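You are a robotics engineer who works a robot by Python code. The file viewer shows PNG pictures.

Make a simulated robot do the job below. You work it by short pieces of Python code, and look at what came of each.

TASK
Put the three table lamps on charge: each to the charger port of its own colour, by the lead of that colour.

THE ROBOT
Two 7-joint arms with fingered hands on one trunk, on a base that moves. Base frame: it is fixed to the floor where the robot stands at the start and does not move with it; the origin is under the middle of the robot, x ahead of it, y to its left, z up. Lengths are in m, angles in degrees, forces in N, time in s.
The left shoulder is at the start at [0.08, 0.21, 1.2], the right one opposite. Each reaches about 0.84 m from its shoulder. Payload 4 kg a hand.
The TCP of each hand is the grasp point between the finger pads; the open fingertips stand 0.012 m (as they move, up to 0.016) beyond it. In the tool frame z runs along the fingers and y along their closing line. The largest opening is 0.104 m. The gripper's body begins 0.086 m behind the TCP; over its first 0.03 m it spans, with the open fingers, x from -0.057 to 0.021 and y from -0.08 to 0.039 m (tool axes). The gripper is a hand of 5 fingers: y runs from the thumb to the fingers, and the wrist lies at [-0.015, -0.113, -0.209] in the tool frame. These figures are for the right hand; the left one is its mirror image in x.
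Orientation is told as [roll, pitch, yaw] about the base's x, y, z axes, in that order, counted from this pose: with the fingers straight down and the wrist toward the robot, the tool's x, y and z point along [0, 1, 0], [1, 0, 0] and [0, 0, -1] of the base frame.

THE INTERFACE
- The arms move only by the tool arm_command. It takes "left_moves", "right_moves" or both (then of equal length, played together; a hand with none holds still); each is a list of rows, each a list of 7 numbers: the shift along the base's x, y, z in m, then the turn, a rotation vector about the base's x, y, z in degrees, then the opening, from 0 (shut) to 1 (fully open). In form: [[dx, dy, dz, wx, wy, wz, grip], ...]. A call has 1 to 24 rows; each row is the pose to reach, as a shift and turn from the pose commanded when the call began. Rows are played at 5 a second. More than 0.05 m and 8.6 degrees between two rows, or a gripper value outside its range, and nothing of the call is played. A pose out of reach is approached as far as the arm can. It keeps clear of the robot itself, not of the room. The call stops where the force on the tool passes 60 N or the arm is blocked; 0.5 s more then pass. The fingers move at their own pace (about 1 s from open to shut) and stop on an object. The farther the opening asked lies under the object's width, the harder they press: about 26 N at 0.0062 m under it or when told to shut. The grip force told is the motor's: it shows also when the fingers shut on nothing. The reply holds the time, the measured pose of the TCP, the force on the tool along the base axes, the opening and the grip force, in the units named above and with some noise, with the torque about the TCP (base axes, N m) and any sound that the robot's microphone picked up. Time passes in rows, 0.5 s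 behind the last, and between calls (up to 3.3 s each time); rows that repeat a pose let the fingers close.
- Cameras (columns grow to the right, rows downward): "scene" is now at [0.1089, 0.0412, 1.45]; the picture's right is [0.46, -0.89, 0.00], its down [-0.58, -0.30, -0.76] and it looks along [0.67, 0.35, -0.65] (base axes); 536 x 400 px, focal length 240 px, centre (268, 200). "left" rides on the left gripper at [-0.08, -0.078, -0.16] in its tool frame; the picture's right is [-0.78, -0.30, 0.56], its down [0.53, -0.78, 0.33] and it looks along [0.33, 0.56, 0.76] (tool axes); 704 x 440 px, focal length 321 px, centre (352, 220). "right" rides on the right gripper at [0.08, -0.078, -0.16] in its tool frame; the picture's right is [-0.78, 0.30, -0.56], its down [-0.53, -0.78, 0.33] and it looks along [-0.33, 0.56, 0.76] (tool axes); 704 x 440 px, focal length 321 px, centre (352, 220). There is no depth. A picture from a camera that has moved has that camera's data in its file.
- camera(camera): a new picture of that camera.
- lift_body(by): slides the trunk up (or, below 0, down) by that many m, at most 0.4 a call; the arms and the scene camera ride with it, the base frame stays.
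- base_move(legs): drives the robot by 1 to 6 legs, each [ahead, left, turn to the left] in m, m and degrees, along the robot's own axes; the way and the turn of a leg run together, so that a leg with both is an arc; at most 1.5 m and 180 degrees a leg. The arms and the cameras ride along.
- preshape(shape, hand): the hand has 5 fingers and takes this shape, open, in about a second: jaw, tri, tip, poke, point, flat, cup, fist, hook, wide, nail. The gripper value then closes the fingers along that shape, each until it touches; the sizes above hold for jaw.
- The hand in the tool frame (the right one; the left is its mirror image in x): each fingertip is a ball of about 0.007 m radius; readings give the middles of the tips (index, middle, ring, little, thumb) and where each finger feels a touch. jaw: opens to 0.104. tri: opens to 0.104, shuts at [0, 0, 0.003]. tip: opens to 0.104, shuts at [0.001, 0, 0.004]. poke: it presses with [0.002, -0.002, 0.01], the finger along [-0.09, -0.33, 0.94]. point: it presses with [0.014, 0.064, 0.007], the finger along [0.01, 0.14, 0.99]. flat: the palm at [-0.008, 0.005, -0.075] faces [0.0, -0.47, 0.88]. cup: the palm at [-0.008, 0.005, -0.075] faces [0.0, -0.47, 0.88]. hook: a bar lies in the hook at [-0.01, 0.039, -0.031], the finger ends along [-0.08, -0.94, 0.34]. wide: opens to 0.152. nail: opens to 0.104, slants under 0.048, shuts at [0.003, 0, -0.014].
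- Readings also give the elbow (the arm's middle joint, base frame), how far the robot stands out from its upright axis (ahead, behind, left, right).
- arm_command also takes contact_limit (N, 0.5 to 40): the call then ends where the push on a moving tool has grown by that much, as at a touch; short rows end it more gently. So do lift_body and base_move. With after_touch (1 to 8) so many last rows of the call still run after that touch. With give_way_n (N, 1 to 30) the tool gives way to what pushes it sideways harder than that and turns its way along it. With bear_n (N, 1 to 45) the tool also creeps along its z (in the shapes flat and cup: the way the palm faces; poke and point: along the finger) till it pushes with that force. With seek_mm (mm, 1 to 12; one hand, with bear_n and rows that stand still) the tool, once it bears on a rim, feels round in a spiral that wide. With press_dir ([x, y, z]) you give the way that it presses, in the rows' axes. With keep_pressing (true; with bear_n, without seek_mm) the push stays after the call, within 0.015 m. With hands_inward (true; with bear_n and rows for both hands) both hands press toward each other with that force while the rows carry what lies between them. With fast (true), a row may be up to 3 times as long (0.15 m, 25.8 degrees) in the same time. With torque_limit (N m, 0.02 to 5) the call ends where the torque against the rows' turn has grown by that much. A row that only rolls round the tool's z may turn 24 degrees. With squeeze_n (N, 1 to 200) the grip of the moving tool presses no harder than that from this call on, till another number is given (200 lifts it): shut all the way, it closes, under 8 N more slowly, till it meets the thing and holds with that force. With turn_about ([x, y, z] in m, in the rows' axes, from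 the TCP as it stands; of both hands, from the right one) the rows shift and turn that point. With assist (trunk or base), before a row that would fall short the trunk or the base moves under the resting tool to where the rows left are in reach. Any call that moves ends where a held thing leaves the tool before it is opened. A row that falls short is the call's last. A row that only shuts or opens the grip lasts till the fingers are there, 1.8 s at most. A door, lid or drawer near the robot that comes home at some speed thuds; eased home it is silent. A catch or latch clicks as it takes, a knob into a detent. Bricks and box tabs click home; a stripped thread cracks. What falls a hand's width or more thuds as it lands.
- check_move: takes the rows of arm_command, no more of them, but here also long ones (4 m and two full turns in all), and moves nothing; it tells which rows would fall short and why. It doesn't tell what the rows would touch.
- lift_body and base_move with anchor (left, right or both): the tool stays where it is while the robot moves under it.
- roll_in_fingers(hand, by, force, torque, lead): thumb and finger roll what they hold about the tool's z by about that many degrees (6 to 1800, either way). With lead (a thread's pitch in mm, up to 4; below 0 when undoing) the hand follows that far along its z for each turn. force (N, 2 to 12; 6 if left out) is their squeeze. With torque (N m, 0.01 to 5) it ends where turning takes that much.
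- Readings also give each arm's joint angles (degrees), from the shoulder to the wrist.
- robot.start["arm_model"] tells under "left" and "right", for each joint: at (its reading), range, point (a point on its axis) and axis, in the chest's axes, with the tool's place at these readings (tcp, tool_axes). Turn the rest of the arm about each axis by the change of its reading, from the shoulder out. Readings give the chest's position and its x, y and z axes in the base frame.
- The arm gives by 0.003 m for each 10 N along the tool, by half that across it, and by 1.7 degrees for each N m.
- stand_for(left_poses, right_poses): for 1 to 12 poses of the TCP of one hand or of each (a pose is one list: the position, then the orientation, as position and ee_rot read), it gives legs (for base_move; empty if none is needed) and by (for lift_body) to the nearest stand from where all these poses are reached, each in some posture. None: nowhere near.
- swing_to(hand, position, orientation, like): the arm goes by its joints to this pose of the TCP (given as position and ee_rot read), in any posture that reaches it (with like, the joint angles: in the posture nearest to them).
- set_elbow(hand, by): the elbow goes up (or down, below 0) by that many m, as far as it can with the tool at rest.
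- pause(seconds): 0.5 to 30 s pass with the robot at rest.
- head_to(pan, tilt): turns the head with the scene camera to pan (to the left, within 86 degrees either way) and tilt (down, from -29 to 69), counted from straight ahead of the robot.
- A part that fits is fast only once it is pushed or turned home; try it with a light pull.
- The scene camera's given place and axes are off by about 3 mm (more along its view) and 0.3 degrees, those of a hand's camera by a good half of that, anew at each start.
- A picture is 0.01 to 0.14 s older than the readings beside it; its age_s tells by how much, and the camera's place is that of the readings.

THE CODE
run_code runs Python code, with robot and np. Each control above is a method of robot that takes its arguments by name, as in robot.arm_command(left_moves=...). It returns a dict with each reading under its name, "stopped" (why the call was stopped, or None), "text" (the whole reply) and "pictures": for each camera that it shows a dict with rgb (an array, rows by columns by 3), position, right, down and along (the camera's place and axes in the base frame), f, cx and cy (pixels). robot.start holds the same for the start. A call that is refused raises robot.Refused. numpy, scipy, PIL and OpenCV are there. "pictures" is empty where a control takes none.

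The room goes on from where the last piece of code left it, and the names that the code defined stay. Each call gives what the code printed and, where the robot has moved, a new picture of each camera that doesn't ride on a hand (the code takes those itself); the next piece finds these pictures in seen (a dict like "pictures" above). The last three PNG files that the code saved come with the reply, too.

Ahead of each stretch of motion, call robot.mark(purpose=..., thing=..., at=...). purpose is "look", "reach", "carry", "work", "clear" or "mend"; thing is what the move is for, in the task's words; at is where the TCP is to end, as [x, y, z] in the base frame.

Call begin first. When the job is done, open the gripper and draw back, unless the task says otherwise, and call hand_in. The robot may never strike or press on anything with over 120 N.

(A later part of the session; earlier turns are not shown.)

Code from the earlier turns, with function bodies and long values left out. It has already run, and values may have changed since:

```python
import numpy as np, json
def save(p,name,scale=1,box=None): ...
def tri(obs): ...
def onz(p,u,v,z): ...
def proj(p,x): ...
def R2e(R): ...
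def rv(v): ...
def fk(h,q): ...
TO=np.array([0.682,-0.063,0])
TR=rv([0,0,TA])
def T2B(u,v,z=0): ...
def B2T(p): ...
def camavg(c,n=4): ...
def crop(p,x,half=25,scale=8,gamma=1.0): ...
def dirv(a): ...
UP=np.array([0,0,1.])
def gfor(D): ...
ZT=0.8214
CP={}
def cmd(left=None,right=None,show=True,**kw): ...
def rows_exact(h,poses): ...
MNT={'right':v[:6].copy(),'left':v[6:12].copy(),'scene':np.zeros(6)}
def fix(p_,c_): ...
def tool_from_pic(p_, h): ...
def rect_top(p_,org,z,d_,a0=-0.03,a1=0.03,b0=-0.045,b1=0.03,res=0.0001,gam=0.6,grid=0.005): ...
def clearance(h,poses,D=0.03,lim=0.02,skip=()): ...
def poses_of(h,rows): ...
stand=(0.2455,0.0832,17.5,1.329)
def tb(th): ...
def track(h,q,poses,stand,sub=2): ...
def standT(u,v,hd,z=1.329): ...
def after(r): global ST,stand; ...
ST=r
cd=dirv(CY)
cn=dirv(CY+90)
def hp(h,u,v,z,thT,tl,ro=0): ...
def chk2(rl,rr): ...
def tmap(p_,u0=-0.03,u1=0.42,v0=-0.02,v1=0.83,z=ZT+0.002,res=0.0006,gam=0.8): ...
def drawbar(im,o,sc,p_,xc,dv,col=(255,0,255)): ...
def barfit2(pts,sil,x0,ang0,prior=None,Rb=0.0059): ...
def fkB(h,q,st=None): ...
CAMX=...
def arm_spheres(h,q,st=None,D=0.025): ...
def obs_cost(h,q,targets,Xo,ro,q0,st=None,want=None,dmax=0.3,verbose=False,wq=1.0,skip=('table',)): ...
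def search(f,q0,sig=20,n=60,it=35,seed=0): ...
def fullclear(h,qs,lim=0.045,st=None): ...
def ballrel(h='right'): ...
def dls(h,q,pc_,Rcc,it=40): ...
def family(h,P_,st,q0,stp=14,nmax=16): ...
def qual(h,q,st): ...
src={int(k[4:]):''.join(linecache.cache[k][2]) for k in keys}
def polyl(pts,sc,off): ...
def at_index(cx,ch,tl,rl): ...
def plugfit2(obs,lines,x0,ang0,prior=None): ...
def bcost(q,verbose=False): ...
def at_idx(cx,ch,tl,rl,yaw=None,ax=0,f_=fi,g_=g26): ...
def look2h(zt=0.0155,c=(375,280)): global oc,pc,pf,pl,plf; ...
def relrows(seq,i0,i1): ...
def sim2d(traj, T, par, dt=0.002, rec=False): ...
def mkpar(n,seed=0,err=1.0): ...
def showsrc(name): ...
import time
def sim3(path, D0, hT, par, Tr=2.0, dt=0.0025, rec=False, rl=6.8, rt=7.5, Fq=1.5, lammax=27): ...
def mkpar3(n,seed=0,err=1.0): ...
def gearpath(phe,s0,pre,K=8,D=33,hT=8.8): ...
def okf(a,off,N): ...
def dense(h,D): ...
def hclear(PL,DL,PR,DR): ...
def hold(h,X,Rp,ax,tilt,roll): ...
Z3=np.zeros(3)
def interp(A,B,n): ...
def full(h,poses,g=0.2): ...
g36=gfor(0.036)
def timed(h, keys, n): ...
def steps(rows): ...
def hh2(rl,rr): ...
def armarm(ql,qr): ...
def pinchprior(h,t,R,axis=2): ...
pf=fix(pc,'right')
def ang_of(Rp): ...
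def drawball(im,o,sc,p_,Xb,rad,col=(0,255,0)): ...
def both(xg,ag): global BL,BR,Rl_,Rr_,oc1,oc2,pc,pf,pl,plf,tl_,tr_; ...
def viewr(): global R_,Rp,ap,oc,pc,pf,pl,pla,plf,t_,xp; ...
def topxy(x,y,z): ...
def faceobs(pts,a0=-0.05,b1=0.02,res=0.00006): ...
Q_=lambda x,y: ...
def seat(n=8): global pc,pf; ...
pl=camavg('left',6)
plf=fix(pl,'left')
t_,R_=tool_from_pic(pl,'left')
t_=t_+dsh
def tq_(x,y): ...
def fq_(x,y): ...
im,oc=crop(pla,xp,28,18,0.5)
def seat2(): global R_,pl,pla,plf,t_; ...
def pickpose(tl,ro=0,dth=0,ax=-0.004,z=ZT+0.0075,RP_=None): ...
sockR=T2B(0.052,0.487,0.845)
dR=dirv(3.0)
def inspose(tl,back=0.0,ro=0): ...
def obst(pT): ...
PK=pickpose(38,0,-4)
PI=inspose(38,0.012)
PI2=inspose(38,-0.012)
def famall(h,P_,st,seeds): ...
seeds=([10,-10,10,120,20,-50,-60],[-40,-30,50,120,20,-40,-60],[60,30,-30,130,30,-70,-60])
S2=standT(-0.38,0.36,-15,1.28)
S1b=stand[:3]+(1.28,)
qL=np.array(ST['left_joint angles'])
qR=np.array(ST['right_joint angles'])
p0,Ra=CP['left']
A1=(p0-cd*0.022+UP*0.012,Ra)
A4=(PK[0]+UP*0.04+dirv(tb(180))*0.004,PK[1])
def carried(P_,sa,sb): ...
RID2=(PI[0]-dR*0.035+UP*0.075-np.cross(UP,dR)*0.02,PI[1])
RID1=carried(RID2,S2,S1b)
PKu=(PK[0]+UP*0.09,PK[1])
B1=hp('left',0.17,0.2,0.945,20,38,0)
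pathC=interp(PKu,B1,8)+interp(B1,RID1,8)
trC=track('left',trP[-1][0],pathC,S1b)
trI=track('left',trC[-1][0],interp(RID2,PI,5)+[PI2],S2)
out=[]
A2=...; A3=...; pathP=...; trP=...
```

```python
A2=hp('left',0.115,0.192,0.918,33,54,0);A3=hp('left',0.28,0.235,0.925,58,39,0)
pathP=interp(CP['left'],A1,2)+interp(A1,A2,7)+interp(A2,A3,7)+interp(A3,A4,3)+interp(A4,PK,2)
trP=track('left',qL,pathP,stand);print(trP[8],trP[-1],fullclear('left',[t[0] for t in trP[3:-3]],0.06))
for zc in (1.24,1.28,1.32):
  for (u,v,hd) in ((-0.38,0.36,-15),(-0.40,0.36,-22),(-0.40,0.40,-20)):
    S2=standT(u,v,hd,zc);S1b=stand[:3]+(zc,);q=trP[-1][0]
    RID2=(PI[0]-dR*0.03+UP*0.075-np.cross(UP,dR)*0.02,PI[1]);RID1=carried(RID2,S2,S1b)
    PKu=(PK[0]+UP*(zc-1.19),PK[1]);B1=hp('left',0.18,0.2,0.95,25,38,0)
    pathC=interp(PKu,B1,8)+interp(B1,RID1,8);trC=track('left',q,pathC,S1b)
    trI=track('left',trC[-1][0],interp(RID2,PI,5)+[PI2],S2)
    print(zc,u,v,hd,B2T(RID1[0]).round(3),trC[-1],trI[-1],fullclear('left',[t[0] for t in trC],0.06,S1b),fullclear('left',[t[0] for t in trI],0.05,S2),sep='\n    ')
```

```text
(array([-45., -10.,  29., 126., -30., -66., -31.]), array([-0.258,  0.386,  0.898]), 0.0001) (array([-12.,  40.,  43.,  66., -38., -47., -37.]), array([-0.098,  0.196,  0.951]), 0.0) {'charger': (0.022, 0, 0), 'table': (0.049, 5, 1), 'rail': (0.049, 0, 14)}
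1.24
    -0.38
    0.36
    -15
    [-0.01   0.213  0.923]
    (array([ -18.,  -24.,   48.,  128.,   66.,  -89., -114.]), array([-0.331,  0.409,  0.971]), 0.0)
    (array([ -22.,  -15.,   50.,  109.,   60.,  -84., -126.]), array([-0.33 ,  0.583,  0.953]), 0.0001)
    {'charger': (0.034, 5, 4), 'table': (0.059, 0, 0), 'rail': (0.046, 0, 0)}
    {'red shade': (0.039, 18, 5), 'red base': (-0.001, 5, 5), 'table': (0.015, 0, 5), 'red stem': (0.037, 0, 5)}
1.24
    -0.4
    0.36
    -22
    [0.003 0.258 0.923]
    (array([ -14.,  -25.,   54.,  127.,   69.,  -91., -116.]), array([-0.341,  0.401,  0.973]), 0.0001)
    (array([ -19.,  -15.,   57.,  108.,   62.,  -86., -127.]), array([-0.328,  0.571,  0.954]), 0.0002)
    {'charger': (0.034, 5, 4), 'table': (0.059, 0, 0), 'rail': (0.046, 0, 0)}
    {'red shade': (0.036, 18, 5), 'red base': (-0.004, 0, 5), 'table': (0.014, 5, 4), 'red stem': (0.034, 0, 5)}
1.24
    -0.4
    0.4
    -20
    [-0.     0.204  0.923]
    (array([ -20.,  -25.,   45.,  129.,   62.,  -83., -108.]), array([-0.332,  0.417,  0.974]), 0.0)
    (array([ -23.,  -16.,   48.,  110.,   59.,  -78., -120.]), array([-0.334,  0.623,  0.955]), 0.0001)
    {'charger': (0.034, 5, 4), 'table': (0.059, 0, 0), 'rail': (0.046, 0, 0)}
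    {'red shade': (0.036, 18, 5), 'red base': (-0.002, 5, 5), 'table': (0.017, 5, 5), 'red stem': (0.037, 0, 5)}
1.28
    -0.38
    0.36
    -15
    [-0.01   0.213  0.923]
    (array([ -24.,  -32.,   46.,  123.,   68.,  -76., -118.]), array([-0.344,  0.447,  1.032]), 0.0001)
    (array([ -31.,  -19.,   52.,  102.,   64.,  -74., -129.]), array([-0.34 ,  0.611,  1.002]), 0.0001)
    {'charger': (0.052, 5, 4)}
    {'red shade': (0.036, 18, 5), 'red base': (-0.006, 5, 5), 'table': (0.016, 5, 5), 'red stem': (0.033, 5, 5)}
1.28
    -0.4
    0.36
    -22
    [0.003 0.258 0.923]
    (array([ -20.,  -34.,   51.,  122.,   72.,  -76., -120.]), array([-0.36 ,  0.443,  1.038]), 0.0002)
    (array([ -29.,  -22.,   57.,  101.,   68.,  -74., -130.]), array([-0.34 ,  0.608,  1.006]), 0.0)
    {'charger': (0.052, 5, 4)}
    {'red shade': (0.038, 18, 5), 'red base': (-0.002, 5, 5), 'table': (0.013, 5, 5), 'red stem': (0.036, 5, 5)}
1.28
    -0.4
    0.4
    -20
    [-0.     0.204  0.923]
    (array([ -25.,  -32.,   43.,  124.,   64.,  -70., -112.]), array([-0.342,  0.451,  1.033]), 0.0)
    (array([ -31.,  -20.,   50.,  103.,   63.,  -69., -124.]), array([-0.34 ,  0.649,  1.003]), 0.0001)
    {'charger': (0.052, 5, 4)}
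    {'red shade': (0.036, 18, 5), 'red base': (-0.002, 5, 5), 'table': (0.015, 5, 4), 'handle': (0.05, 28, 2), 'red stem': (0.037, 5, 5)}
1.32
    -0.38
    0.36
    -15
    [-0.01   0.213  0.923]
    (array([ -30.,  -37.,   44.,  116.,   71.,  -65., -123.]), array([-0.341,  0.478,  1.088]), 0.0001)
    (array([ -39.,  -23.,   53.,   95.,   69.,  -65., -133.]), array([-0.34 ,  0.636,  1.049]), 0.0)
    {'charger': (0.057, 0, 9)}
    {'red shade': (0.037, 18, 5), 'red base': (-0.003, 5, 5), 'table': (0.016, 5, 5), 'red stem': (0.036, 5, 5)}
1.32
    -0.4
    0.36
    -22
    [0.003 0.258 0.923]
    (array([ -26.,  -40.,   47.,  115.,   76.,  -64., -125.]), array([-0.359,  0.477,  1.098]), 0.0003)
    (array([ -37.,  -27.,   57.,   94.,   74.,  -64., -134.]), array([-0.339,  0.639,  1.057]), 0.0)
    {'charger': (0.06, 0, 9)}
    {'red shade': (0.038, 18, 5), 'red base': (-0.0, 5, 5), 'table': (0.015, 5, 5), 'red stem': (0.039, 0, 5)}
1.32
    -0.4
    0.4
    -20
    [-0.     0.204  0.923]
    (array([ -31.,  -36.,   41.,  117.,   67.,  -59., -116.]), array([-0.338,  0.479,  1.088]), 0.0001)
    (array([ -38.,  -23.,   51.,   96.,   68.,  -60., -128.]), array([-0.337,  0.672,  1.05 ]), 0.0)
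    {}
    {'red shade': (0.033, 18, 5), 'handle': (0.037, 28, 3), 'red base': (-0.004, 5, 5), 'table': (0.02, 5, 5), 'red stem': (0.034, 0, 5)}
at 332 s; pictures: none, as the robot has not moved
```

```python
S2=standT(-0.38,0.36,-15,1.28);S1b=stand[:3]+(1.28,)
A1=(p0-cd*0.022+UP*0.008,Ra)
q=track('left',qL,interp(CP['left'],A1,2),stand)[-1][0];A1u=(A1[0]+UP*0.09,A1[1])
for A2 in (hp('left',0.15,0.19,0.94,33,54,0),hp('left',0.13,0.185,0.935,42,54,0),hp('left',0.17,0.2,0.94,42,50,0)):
    pathP=interp(A1u,A2,6)+interp(A2,A3,6)+interp(A3,A4,3)+interp(A4,PK,2)
    trP=track('left',q,pathP,S1b);print(trP[5],trP[-1],fullclear('left',[t[0] for t in trP[:-3]],0.11,S1b))
A2=hp('left',0.15,0.19,0.94,36,54,0);pathP=interp(A1u,A2,6)+interp(A2,A3,6)+interp(A3,A4,3)+interp(A4,PK,2);trP=track('left',q,pathP,S1b)
RID2=(PI[0]-dR*0.03+UP*0.075-np.cross(UP,dR)*0.02,PI[1]);RID1=carried(RID2,S2,S1b);PKu=(PK[0]+UP*0.09,PK[1]);B1=hp('left',0.18,0.2,0.95,25,38,0)
trC=track('left',trP[-1][0],interp(PK,PKu,2)+interp(PKu,B1,8)+interp(B1,RID1,8),S1b);trI=track('left',trC[-1][0],interp(RID2,PI,5)+[inspose(38,0.0)],S2);print(trC[-1],trI[-1])
XL1=[arm_spheres('left',t[0],S1b)[:2] for t in trP[4::3]+trC[2::3]];X1=np.concatenate([a for a,b in XL1]);r1=np.concatenate([b for a,b in XL1])
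XL2=[arm_spheres('left',t[0],S2)[:2] for t in trI[-2:]];X2=np.concatenate([a for a,b in XL2]);r2=np.concatenate([b for a,b in XL2])
nR=np.cross(UP,dR);want=(UP*0.75-nR*0.66-dR*0.05);want/=np.linalg.norm(want)
tg=[sockR-dR*0.001,sockR-dR*0.008]
def costR(q,verbose=False):
    c=obs_cost('right',q,tg,X2,r2,qR,S2,want,0.24,verbose,wq=0.6,skip=('table','red base'))
    X,rad=arm_spheres('right',q,S1b)[:2];m1=(np.linalg.norm(X[:,None]-X1[None],axis=2)-rad[:,None]-r1[None]).min()
    m2=min((v_-rad).min() for v_ in obst((X-TO)@TR).values());low=(X[:26,2]-rad[:26]).min()
    pen=max(0,0.035-m1)*200+max(0,0.04-m2)*300+max(0,0.90-low)*100+max(0,0.1-fk('right',q)[2][3][1]*-1)*100
    return (c,round(m1,3),round(m2,3),round(low,3)) if verbose else c+pen
t0=time.time()
for sd in range(3):
    b=search(costR,qR+np.array([10,-20,0,40,0,0,0]),sig=25,n=60,it=30,seed=sd);print(round(b[0],2),b[1].round(),costR(b[1],True),R2e(fkB('right',b[1],S2)[1]).round())
print(time.time()-t0)
```

```text
(array([-39., -10.,  28., 112., -31., -51., -26.]), array([-0.265,  0.386,  0.989]), 0.0001) (array([ -8.,  37.,  42.,  52., -45., -33., -25.]), array([-0.102,  0.213,  1.032]), 0.0) {'charger': (0.039, 5, 9), 'table': (0.059, 5, 13), 'rail': (0.049, 0, 13), 'white shade': (0.106, 14, 13), 'white base': (0.1, 5, 13)}
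(array([-31.,  -8.,  12., 110., -45., -61., -13.]), array([-0.263,  0.372,  0.986]), 0.0) (array([ -3.,  34.,  29.,  52., -41., -36., -20.]), array([-0.1  ,  0.236,  1.023]), 0.0) {'charger': (0.041, 5, 10), 'table': (0.058, 5, 13), 'rail': (0.05, 0, 13), 'white shade': (0.103, 14, 12), 'white base': (0.106, 5, 13)}
(array([-41.,  -2.,  34., 109., -32., -57., -25.]), array([-0.248,  0.345,  0.981]), 0.0002) (array([ -9.,  37.,  44.,  52., -46., -33., -26.]), array([-0.102,  0.209,  1.034]), 0.0) {'charger': (0.042, 5, 9), 'table': (0.054, 0, 13), 'rail': (0.05, 0, 13), 'white shade': (0.105, 14, 13), 'white base': (0.095, 5, 13)}
(array([ -19.,  -29.,   43.,  123.,   67.,  -80., -120.]), array([-0.347,  0.428,  1.024]), 0.0001) (array([ -23.,  -20.,   46.,  104.,   64.,  -76., -131.]), array([-0.351,  0.6  ,  1.003]), 0.0)
2.53 [ -7.  47. -43.  69.  30. -78.  -9.] ((np.float64(2.500473112437316), {'clear': ('charger', np.float64(0.04)), 'other': np.float64(0.167), 'pix': (73, 50), 'dist': np.float64(0.286), 'cam': array([0.036, 0.345, 1.093]), 'tcp': array([0.136, 0.305, 0.93 ]), 'elbow': array([-0.156,  0.094,  1.064]), 'ang': 14}), np.float64(0.035), np.float64(0.096), np.float64(0.917)) [-6. 10. 58.]
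2.13 [  -5.   39.  -44.   72.   55. -104.   63.] ((np.float64(2.130587881533034), {'clear': ('red shade', np.float64(0.064)), 'other': np.float64(0.092), 'pix': (221, 60), 'dist': np.float64(0.266), 'cam': array([0.073, 0.361, 1.078]), 'tcp': array([-0.046,  0.363,  0.924]), 'elbow': array([-0.188,  0.091,  1.038]), 'ang': 21}), np.float64(0.037), np.float64(0.083), np.float64(0.901)) [23. 61. 12.]
1.19 [-15.  12. -20.  80.  43. -23. -18.] ((np.float64(1.1913858049505537), {'clear': ('charger', np.float64(0.044)), 'other': np.float64(0.105), 'pix': (71, 364), 'dist': np.float64(0.244), 'cam': array([-0.029,  0.345,  1.027]), 'tcp': array([0.128, 0.382, 0.917]), 'elbow': array([-0.316,  0.129,  0.983]), 'ang': 7}), np.float64(0.042), np.float64(0.075), np.float64(0.9)) [ 27. -32.  31.]
81.43477582931519
at 332 s; pictures: none, as the robot has not moved
```

```python
def costR2(q):
    c=costR(q);X,rad,p_,R_,pts=arm_spheres('right',q,S2);cc=p_+R_@CAMX['right'][0];A=CAMX['right'][1]@R_.T;w=A@(tg[0]-cc);u,v=352+321*w[0]/max(w[2],1e-3),220+321*w[1]/max(w[2],1e-3)
    return c+(max(0,115-u)+max(0,v-345))*0.02+max(0,0.912-(X[:26,2]-rad[:26]).min())*100+max(0,30-abs(q[5]))*0.03
b=search(costR2,np.array([-15,12,-20,80,43,-28,-18.]),sig=7,n=50,it=22,seed=1);qO=b[1];print(round(b[0],2),qO.round(),costR(qO,True))
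PO2=fkB('right',qO,S2)[:2];PO1=fkB('right',qO,S1b)[:2];print(B2T(PO1[0]),R2e(PO1[1]),B2T(PO2[0]))
```

```text
1.85 [-12.  14. -23.  83.  39. -32. -13.] ((np.float64(1.7684795508612068), {'clear': ('red shade', np.float64(0.053)), 'other': np.float64(0.102), 'pix': (99, 352), 'dist': np.float64(0.262), 'cam': array([-0.027,  0.342,  1.049]), 'tcp': array([0.122, 0.383, 0.929]), 'elbow': array([-0.304,  0.125,  0.985]), 'ang': 7}), np.float64(0.035), np.float64(0.081), np.float64(0.913))
[0.0998 0.0856 0.9292] [ 24.90995482 -28.60331583  21.95762659] [0.1217 0.3832 0.9292]
at 332 s; pictures: none, as the robot has not moved
```

```python
g33=gfor(0.033)
rl=[list(s)+[0,0,0,g_] for s,g_ in ((-cd*0.003-UP*0.0005,0.0),(-cd*0.003-UP*0.0005,g36),(-cd*0.009+UP*0.001,g36),(-cd*0.017+UP*0.005,g36),(-cd*0.024+UP*0.012,g36))]
rr=[list(s)+[0,0,0,0.0] for s in (Z3,Z3,UP*0.006,UP*0.013-cn*0.003,UP*0.018-cn*0.012)]
robot.mark(purpose='clear',thing='red lead, flat plug',at=list(map(float,CP['left'][0]+np.array(rl[-1][:3])+UP*0.09)))
r=cmd(left=rl,right=rr)
seat()
r=robot.lift_body(by=0.09);after(r)
```

```text
t 333.7 stopped: None {}
  left [0.7235, 0.1678, 0.8584] [60.6, 1.1, -72.8] F [0.9, -0.4, -0.2] T [-0.04, 0.0, 0.0] w 0.0227 gf 0.1
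     q [-57.6, -47.5, 43.4, 119.9, 5.8, -18.2, -45.1] elbowT [-0.256  0.55   0.999] tips [-0.0001, 0.0179, 0.0034] [0.0002, -0.0178, 0.0032]
  right [0.7975, 0.1482, 0.8906] [11.0, 7.8, 41.2] F [0.0, 0.0, -0.2] T [0.0, 0.0, -0.01] w 0.0003 gf 7.2
     q [-38.9, 64.7, -9.4, 34.0, 21.8, -70.3, -4.7] elbowT [-0.166  0.002  1.042] tips [0.002, 0.0034, 0.0044] [-0.0006, -0.0071, 0.0034]
   >> left joints allow a turn about the tool's z of: [80.0, -80.0]
   >> right joints allow a turn about the tool's z of: [60.0, -30.0]
t 335.3 stopped: None {}
  left [0.723, 0.168, 0.9464] [60.4, 1.1, -72.9] F [-0.5, -0.4, 0.1] T [-0.03, 0.0, 0.0] w 0.0229 gf 0.1
     q [-57.1, -47.2, 43.1, 119.7, 6.3, -18.0, -46.0] elbowT [-0.256  0.553  1.086] tips [-0.0001, 0.0179, 0.0034] [0.0002, -0.0178, 0.0032]
  right [0.7975, 0.1486, 0.9793] [10.9, 7.8, 41.1] F [-0.8, 0.3, 0.2] T [-0.04, 0.0, 0.0] w 0.0003 gf 6.5
     q [-39.0, 64.8, -9.1, 33.8, 21.6, -70.2, -4.9] elbowT [-0.166 -0.003  1.133] tips [0.002, 0.0034, 0.0044] [-0.0006, -0.0071, 0.0034]
stand [-0.3925  0.1769  0.    ] (0.2545, -0.0123, -10.7, 1.2804)
at 335 s; pictures: scene, a.png, b.png
```

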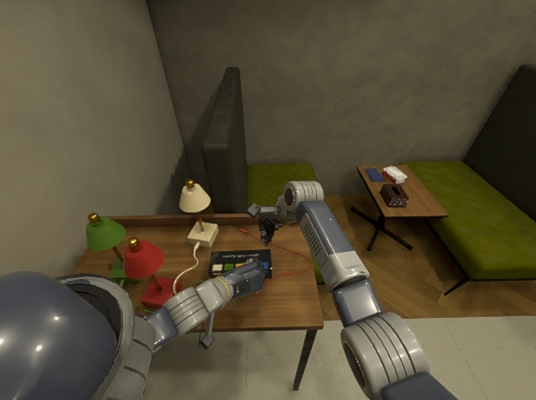

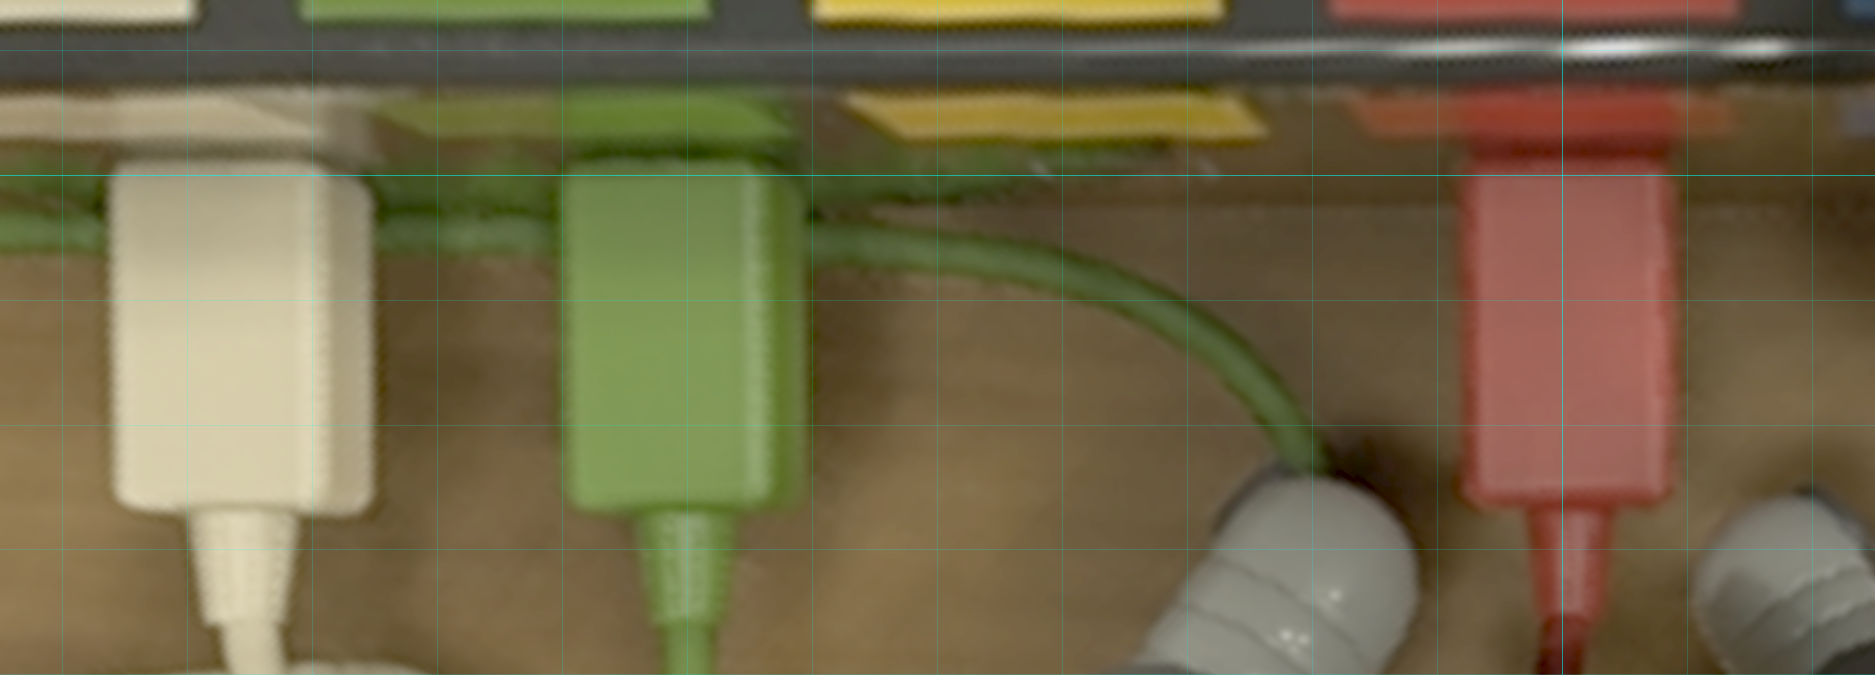

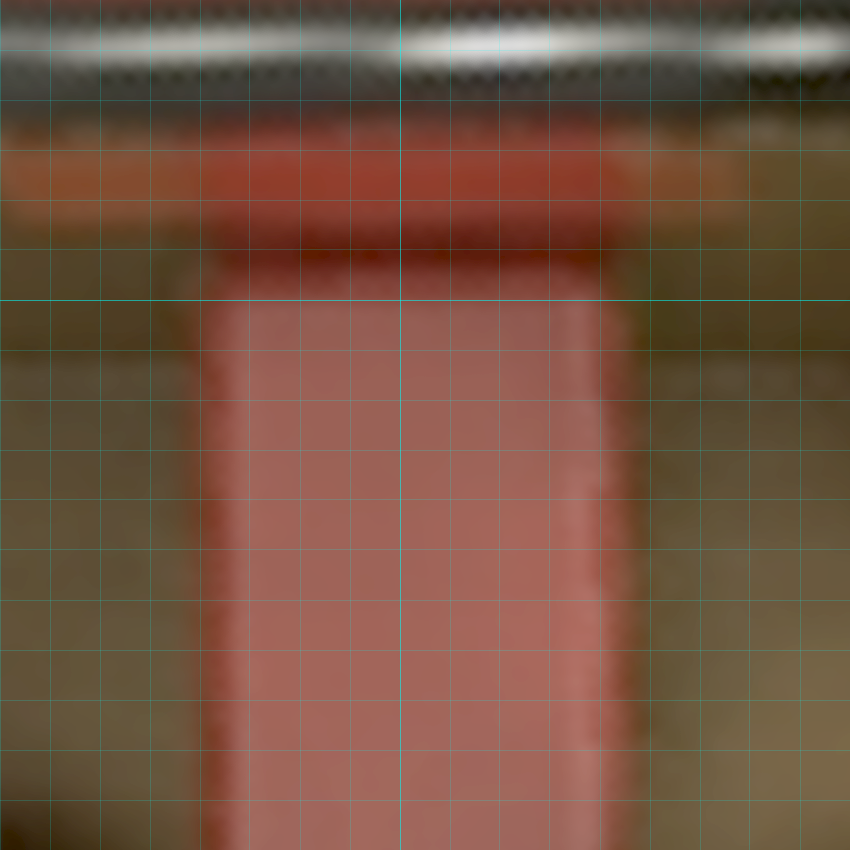

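```python
pf_low=pf
pc=camavg('right',6);pf=fix(pc,'right');save(pc,'b.png',2)
rect_top(pf,T2B(0.35,0.24,0),ZT+0.0059,dirv(17.5),a0=-0.05,a1=0.07,b0=-0.05,b1=0.09,res=0.00015,gam=0.6,grid=0.01).save('a.png')
ps=camavg('scene',6);tmap(fix(ps,'scene') if 'scene' in MNT else ps).save('c.png')
qL=np.array(ST['left_joint angles']);qR=np.array(ST['right_joint angles']);S1b=stand
PO1=fkB('right',qO,stand)[:2];N=24
A4=(PK[0]+UP*0.034+dirv(tb(180))*0.004,PK[1])
rl=timed('left',[(8,A2[0],A2[1],g33),(17,A3[0],A3[1],g33),(N,A4[0],A4[1],g33)],N)
rr=timed('right',[(10,PO1[0],PO1[1],0.0)],N)
trL=track('left',qL,poses_of('left',rl),stand);trR=track('right',qR,poses_of('right',rr),stand)
print(steps(rl),steps(rr),trL[-1],trR[-1],fullclear('left',[t[0] for t in trL],0.06),fullclear('right',[t[0] for t in trR],0.06),sep='\n')
print([float(armarm(a[0],b[0])) for a,b in zip(trL,trR)]);print(chk2(rl,rr))
```

```text
(np.float64(0.019), np.float64(6.2))
(np.float64(0.018), np.float64(6.2))
(array([ -7.,  34.,  33.,  60., -38., -41., -26.]), array([-0.105,  0.227,  1.024]), 0.0001)
(array([-29.,  13.,  -3.,  83.,  39., -34., -18.]), array([-0.374, -0.047,  0.984]), 0.0002)
{'charger': (0.046, 24, 23), 'table': (0.037, 5, 23), 'rail': (0.02, 1, 23)}
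{}
[0.047, 0.045, 0.03, 0.021, 0.018, 0.017, 0.022, 0.014, 0.021, 0.023, 0.032, 0.026, 0.029, 0.033, 0.023, 0.023, 0.028, 0.023, 0.029, 0.041, 0.043, 0.054, 0.053, 0.053]
every row is in reach
left
at 335 s; pictures: scene, b.png, a.png, c.png
```

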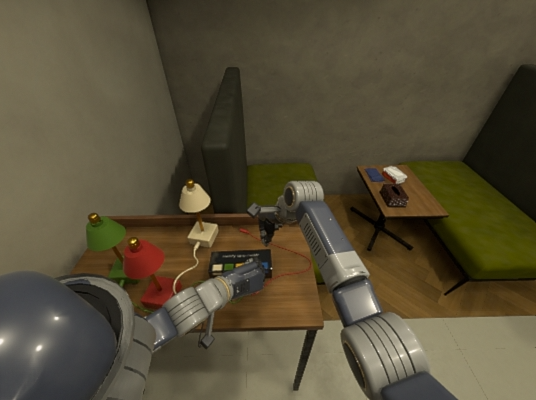

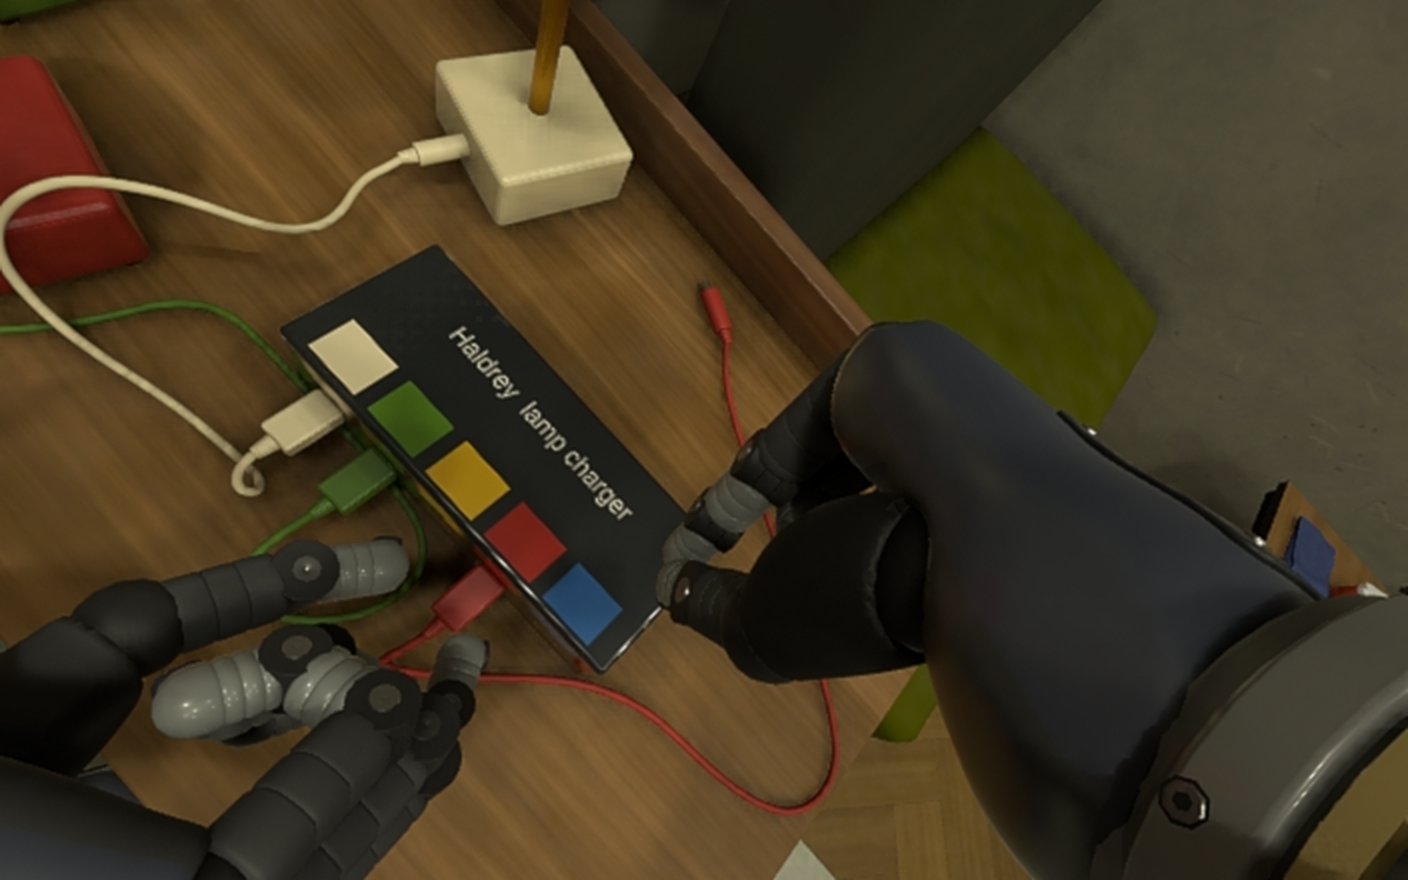

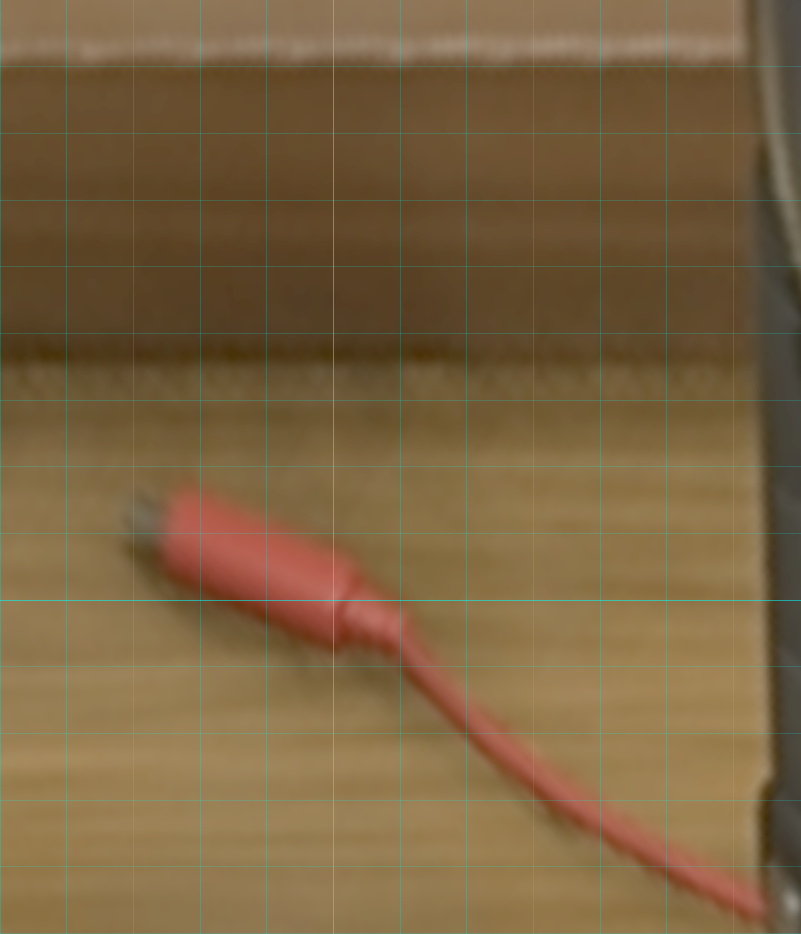

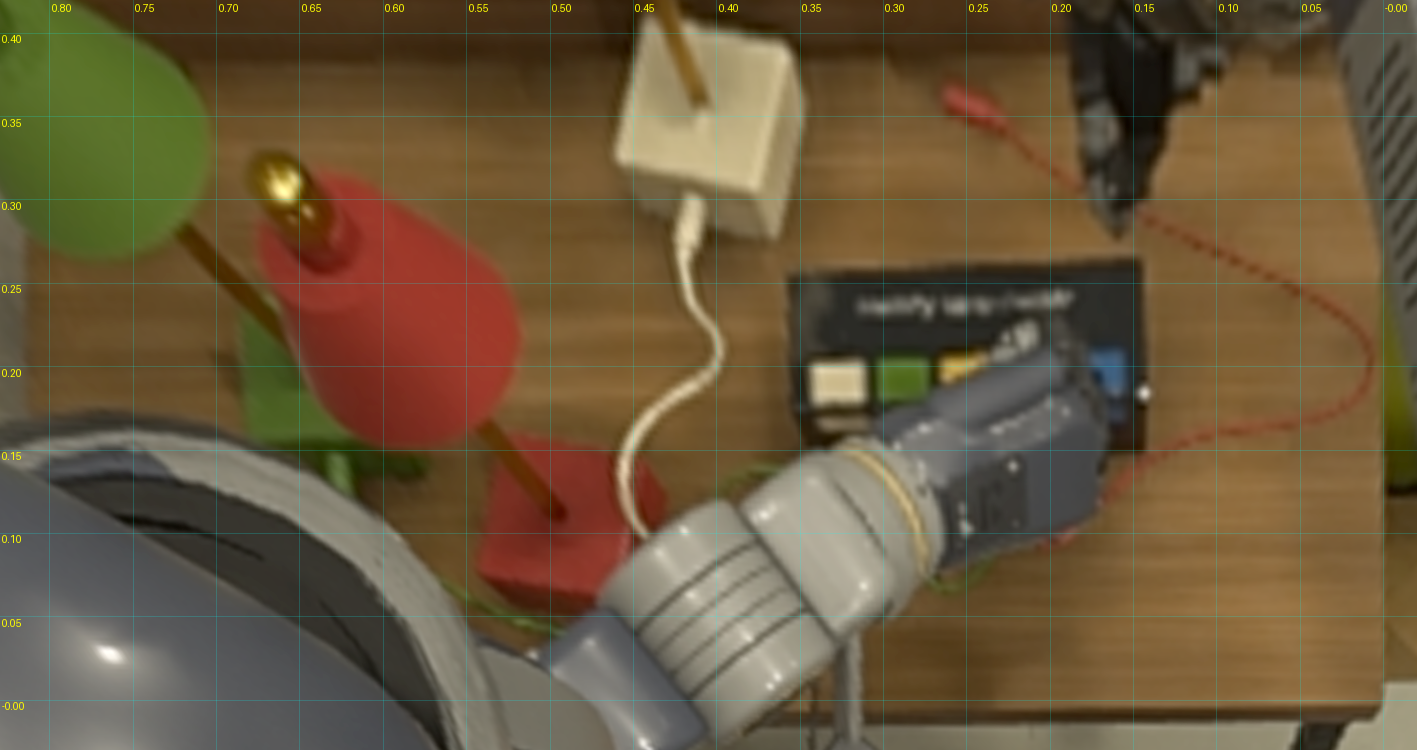

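```python
psf=fix(ps,'scene') if 'scene' in MNT else ps
cordR=[(300,228),(200,208),(120,184),(50,183),(8,215),(20,280),(70,335),(150,388),(230,445)]
mp=[(715,345),(705,375),(665,400),(635,435),(623,475),(630,510),(645,535)]
cS=np.array([proj(psf,T2B(0.42-y*0.0006,0.83-x*0.0006,ZT+0.002)) for x,y in mp]);cS=np.concatenate([np.linspace(cS[i],cS[i+1],12) for i in range(len(cS)-1)])
for x,y in cordR[:5]:
    c=[tri([(pf,x/2,y/2),(psf,*s)]) for s in cS];i=int(np.argmin([max(a[1]) for a in c]));print(B2T(c[i][0]).round(3),c[i][1])
PO1=(fkB('right',qO,stand)[0]-dirv(107.5)*0.025+UP*0.005,PO1[1])
RP=(0.3555,0.2512,65.0);PK=pickpose(38,0,-4);A4=(PK[0]+UP*0.034+dirv(tb(180))*0.004,PK[1])
A2=hp('left',0.14,0.205,0.945,35,54,0);A3=hp('left',0.275,0.245,0.925,56,39,0)
rl=timed('left',[(9,A2[0],A2[1],g33),(17,A3[0],A3[1],g33),(N,A4[0],A4[1],g33)],N)
rr=timed('right',[(9,PO1[0],PO1[1],0.0)],N)
trL=track('left',qL,poses_of('left',rl),stand);trR=track('right',qR,poses_of('right',rr),stand)
print(steps(rl),steps(rr),trL[-1],trR[-1],fullclear('left',[t[0] for t in trL],0.08),fullclear('right',[t[0] for t in trR],0.06),sep='\n')
print([float(armarm(a[0],b[0])) for a,b in zip(trL,trR)]);print(chk2(rl,rr))
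```

```text
[0.181 0.391 0.86 ] [0.0001, 0.0001]
[0.161 0.457 0.809] [0.0, 0.0]
[0.132 0.421 0.882] [0.002, 0.002]
[0.113 0.417 0.9  ] [0.0004, 0.0004]
[0.096 0.433 0.874] [0.0001, 0.0001]
(np.float64(0.023), np.float64(5.4))
(np.float64(0.023), np.float64(7.0))
(array([ -7.,  34.,  33.,  60., -38., -41., -26.]), array([-0.106,  0.227,  1.023]), 0.0001)
(array([-26.,  13.,  -1.,  83.,  43., -38., -23.]), array([-0.373, -0.049,  0.984]), 0.0)
{'charger': (0.046, 5, 15), 'table': (0.037, 5, 23), 'rail': (0.02, 1, 23)}
{}
[0.051, 0.042, 0.038, 0.042, 0.045, 0.059, 0.071, 0.075, 0.07, 0.065, 0.067, 0.074, 0.078, 0.078, 0.078, 0.073, 0.068, 0.061, 0.062, 0.064, 0.063, 0.075, 0.078, 0.077]
every row is in reach
left
at 335 s; pictures: scene
```

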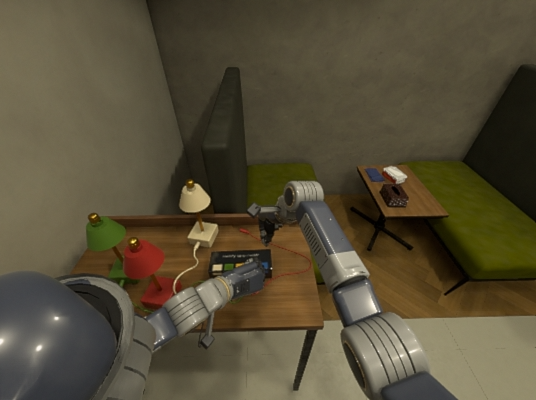

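```python
robot.mark(purpose='reach',thing='red lead, round plug',at=list(map(float,PK[0])))
r=cmd(left=rl,right=rr)
xb=T2B(RP[0],RP[1],ZT+0.0059);dv=dirv(tb(RP[2]))
def lookb(c=None,half=34,sc=15):
    global pl,plf,t_,R_,oc
    pl=camavg('left',6);plf=fix(pl,'left');t_,R_=tool_from_pic(pl,'left')
    im,oc=crop(plf,xb if c is None else c,half,sc,0.6);print(oc);im.save('b.png');drawbar(im,oc,sc,plf,xb,dv)
    for k in (0,4): drawball(im,oc,sc,plf,t_+R_@np.array(ST['left_fingertips'][k]),0.007)
    im.save('a.png');ballrel('left')
lookb();save(pl,'c.png',2)
```

```text
t 341.1 stopped: None {}
  left [0.9403, 0.2762, 0.8659] [38.2, 0.1, -11.0] F [0.2, 0.6, -0.1] T [0.02, -0.03, 0.01] w 0.0166 gf 0.0
     q [-6.6, 33.5, 32.8, 60.9, -37.9, -42.0, -25.9] elbowT [-0.109  0.229  1.02 ] tips [-0.0005, 0.0165, 0.0044] [0.0002, -0.0178, 0.0032]
  right [0.7612, 0.0246, 0.9352] [25.0, -28.2, 21.6] F [0.3, -0.8, 0.5] T [0.01, 0.0, -0.01] w 0.0003 gf 7.0
     q [-25.9, 13.5, -1.4, 84.0, 42.2, -38.1, -21.7] elbowT [-0.376 -0.049  0.985] tips [0.002, 0.0034, 0.0044] [-0.0006, -0.0071, 0.0034]
   >> left joints allow a turn about the tool's z of: [80.0, -80.0]
   >> right joints allow a turn about the tool's z of: [200.0, -160.0]
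(370, 237)
  ball along/left/up -5.8 -13.2 33.7
  ball along/left/up -3.8 21.0 35.1
at 341 s; pictures: scene, b.png, a.png, c.png
```

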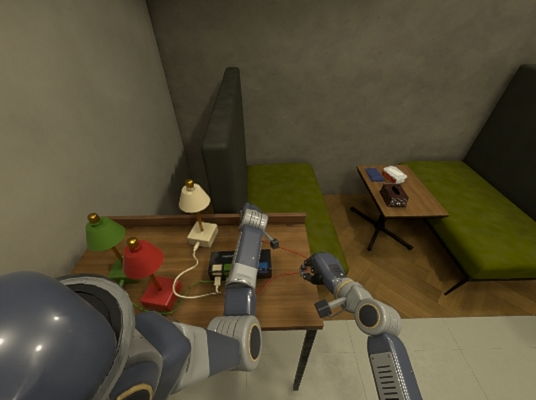

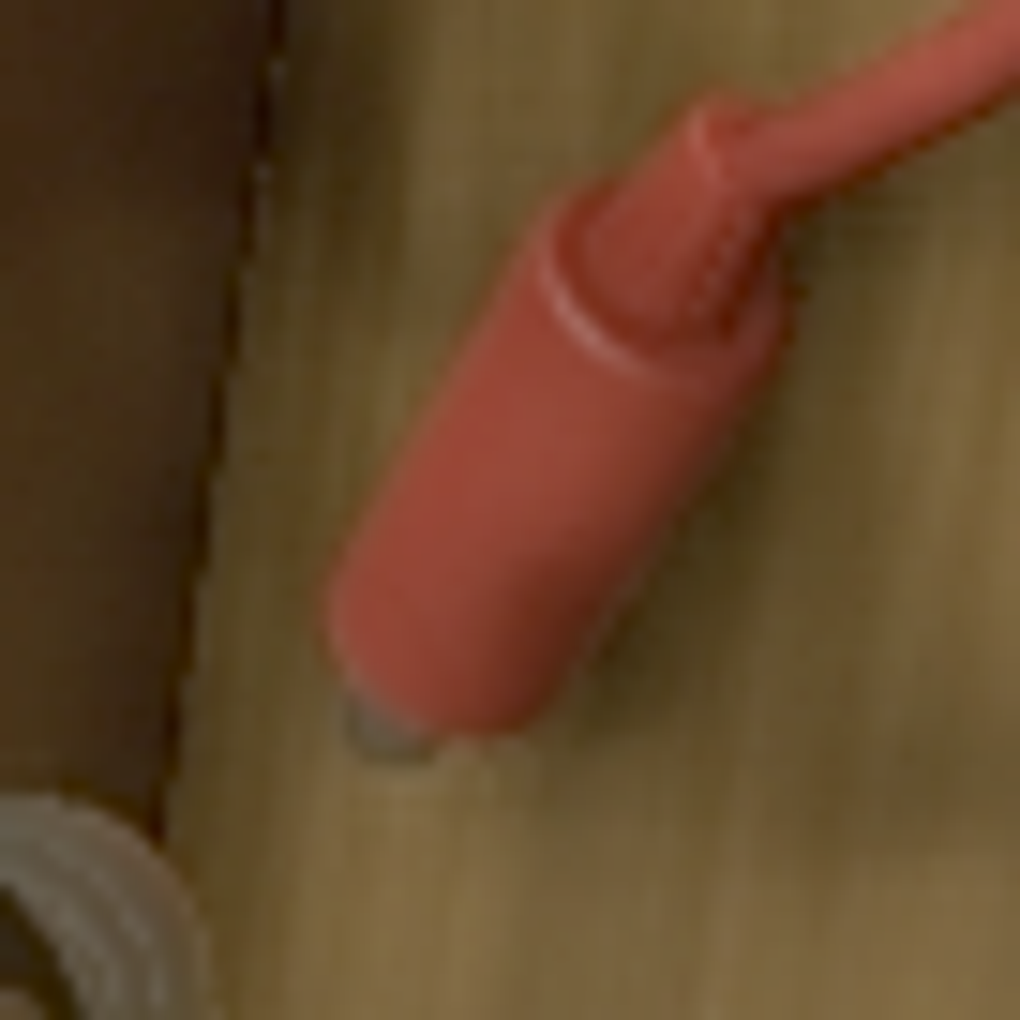

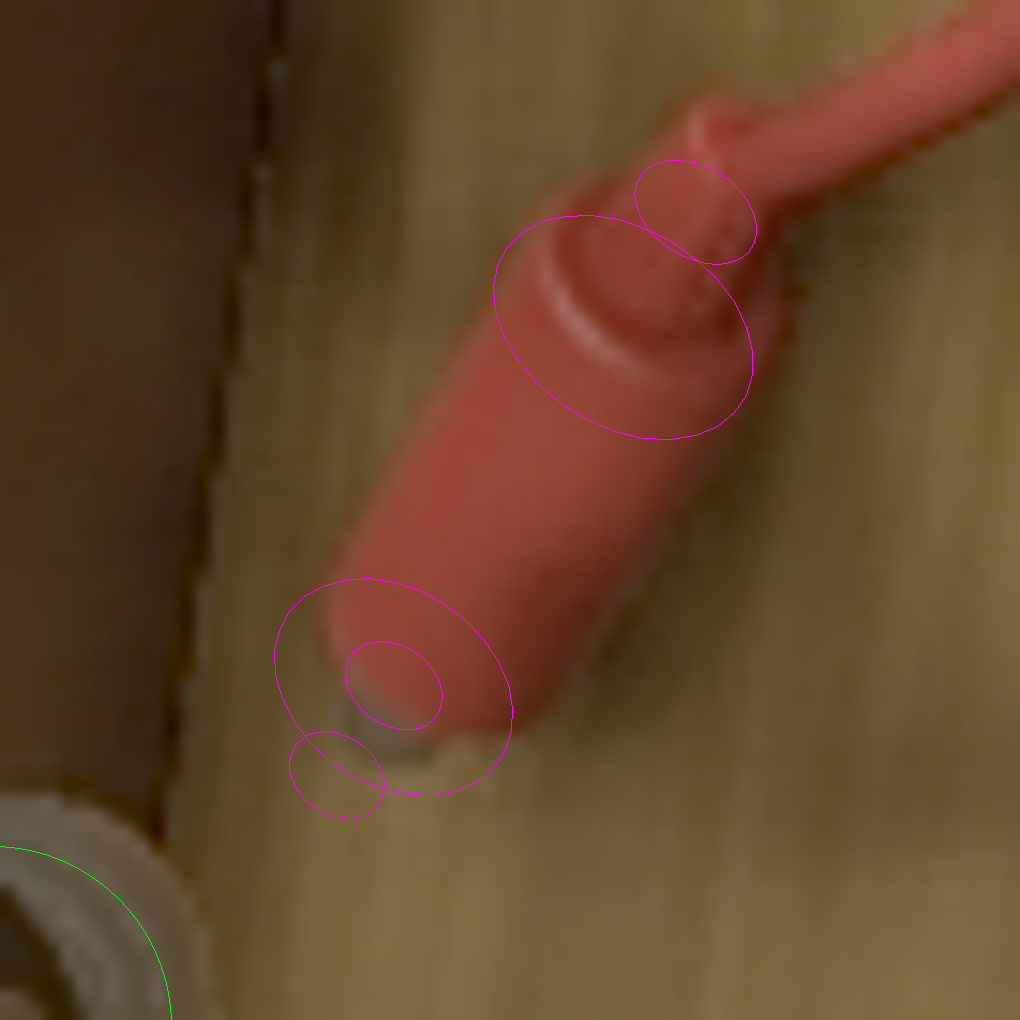

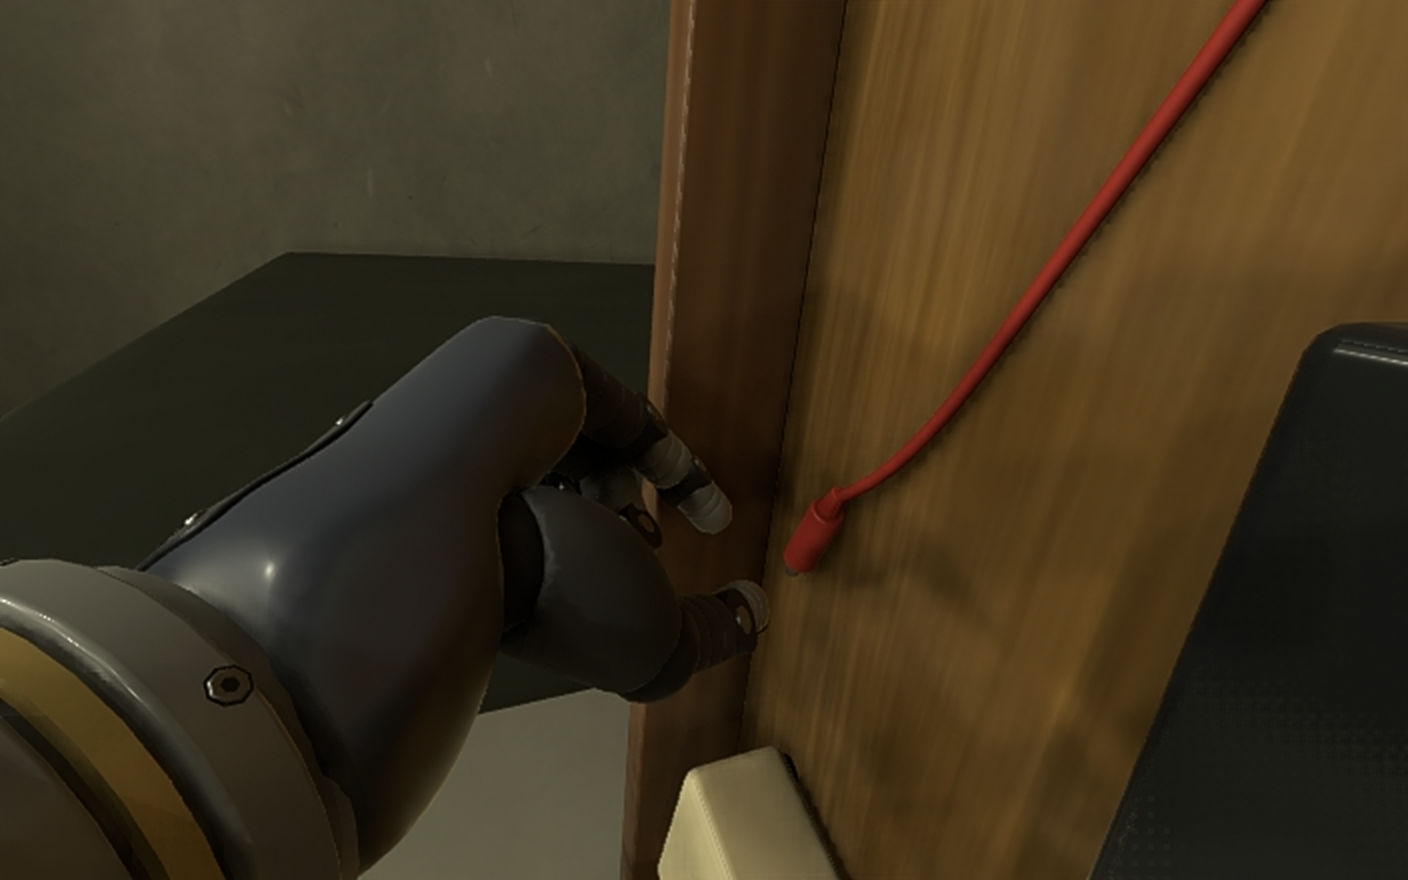

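```python
Q_=lambda x,y:(oc[0]+x/15,oc[1]+y/15)
pts=[(plf,-0.0143,Q_(664,274)),(plf,-0.0223,Q_(738,146)),(plf,0.0143,Q_(441,632)),(plf,0.0223,Q_(390,718))]
sil=[(plf,Q_(*a)) for a in ((452,385),(368,530),(688,490),(592,635))]
for dz in (0,-0.0012,-0.0024):
    x_,a_,res=barfit2(pts,sil,xb,(tb(65),0),prior=lambda x,d:[(x[2]-(ZT+0.0059+dz))*1e4,x[4]*2]);print(dz,B2T(x_).round(4),a_[0]-17.5,res, ((x_-xb)@dv*1e3).round(1),((x_-xb)@np.cross(UP,dv)*1e3).round(1))
print([B2T(onz(plf,x/2,y/2,ZT-0.0012)).round(4) for x,y in ((838,60),(808,285),(768,550))],t_,CP['left'][0])
```

```text
0 [0.3528 0.2469 0.8273] 65.09633261488713 [ 0.6 -0.6  0.6  0.1 -0.2  0.3 -0.7  0.8 -0.9 -1.  -0.4 -0.4 -0.1 -0.6] -5.1 0.6
-0.0012 [0.3544 0.2479 0.8261] 65.31237246662843 [ 0.5 -0.6  0.5  0.2 -0.1  0.3 -0.5  0.7 -0.8 -0.9 -0.3 -0.3 -0.  -0.5] -3.4 -0.4
-0.0024 [0.356  0.249  0.8249] 65.52660292777799 [ 0.5 -0.5  0.4  0.3  0.   0.2 -0.4  0.6 -0.7 -0.7 -0.2 -0.2 -0.  -0.3] -1.8 -1.4
[array([0.3918, 0.1045, 0.8202]), array([0.3896, 0.1714, 0.8202]), array([0.3897, 0.2761, 0.8202])] [0.94123258 0.27687934 0.86477287] [0.94075478 0.27625478 0.86557924]
at 341 s; pictures: none, as the robot has not moved
```

```python
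for i,s in enumerate(src):
    if 'robot.mark' in s and 'round plug' in s and i>200: print('-----',i);print(s[:900])
```

```text
Traceback (most recent call last):
  File "code383", line 2, in <module>
    if 'robot.mark' in s and 'round plug' in s and i>200: print('-----',i);print(s[:900])
       ^^^^^^^^^^^^^^^^^
TypeError: argument of type 'int' is not iterable
at 341 s; pictures: none, as the robot has not moved
```

```python
xb,a_,res=barfit2(pts,sil,xb,(tb(65),0),prior=lambda x,d:[(x[2]-(ZT+0.0059-0.0012))*1e4,x[4]*2]);dv=dirv(a_[0])
CP['left']=(t_.copy(),CP['left'][1]);bT=B2T(xb);RP=(bT[0],bT[1],a_[0]-17.5)
PK=pickpose(38,0,-2.5,ax=-0.0037,z=ZT+0.0035)
print(clearance('left',[pickpose(38,0,-2.5,ax=-0.0037,z=ZT+0.0065)],0.034,0.03))
rl=rows_exact('left',[(PK[0]+UP*h_+dirv(tb(180))*b_,PK[1],g33) for h_,b_ in ((0.029,0.003),(0.019,0.0015),(0.011,0.0),(0.007,0),(0.0045,0),(0.002,0),(0,0))])
robot.mark(purpose='reach',thing='red lead, round plug',at=list(map(float,PK[0]+UP*0.003)))
r=cmd(left=rl,contact_limit=2.5)
lookb(c=(367,274),half=30,sc=17)
```

```text
{'charger': (0.015, 'camera', 0), 'table': (0.008, 'iDIP', 0), 'rail': (0.007, 'iPIP', 0)}
t 343.7 stopped: stopped in row 7 (left hand): the force on the tool changed by as much as was asked; the commanded pose now lies on the row's line, as far along as the tool got {}
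  left [0.9451, 0.273, 0.8327] [38.2, 0.2, -9.1] F [1.5, -0.3, 0.4] T [0.0, 0.02, 0.02] w 0.0202 gf 0.1
     q [-5.7, 34.6, 32.6, 52.7, -45.4, -37.4, -16.5] elbowT [-0.1    0.225  1.026] tips [0.0007, 0.0157, 0.0032] [0.0008, -0.0163, 0.0028]
   >> left joints allow a turn about the tool's z of: [70.0, -60.0]
   >> stopped in row 7 (left hand): the force on the tool changed by as much as was asked; the commanded pose now lies on the row's line, as far along as the tool got
(337, 244)
  ball along/left/up -4.8 -17.4 2.7
  ball along/left/up -3.7 14.6 3.2
at 344 s; pictures: scene, b.png, a.png
```

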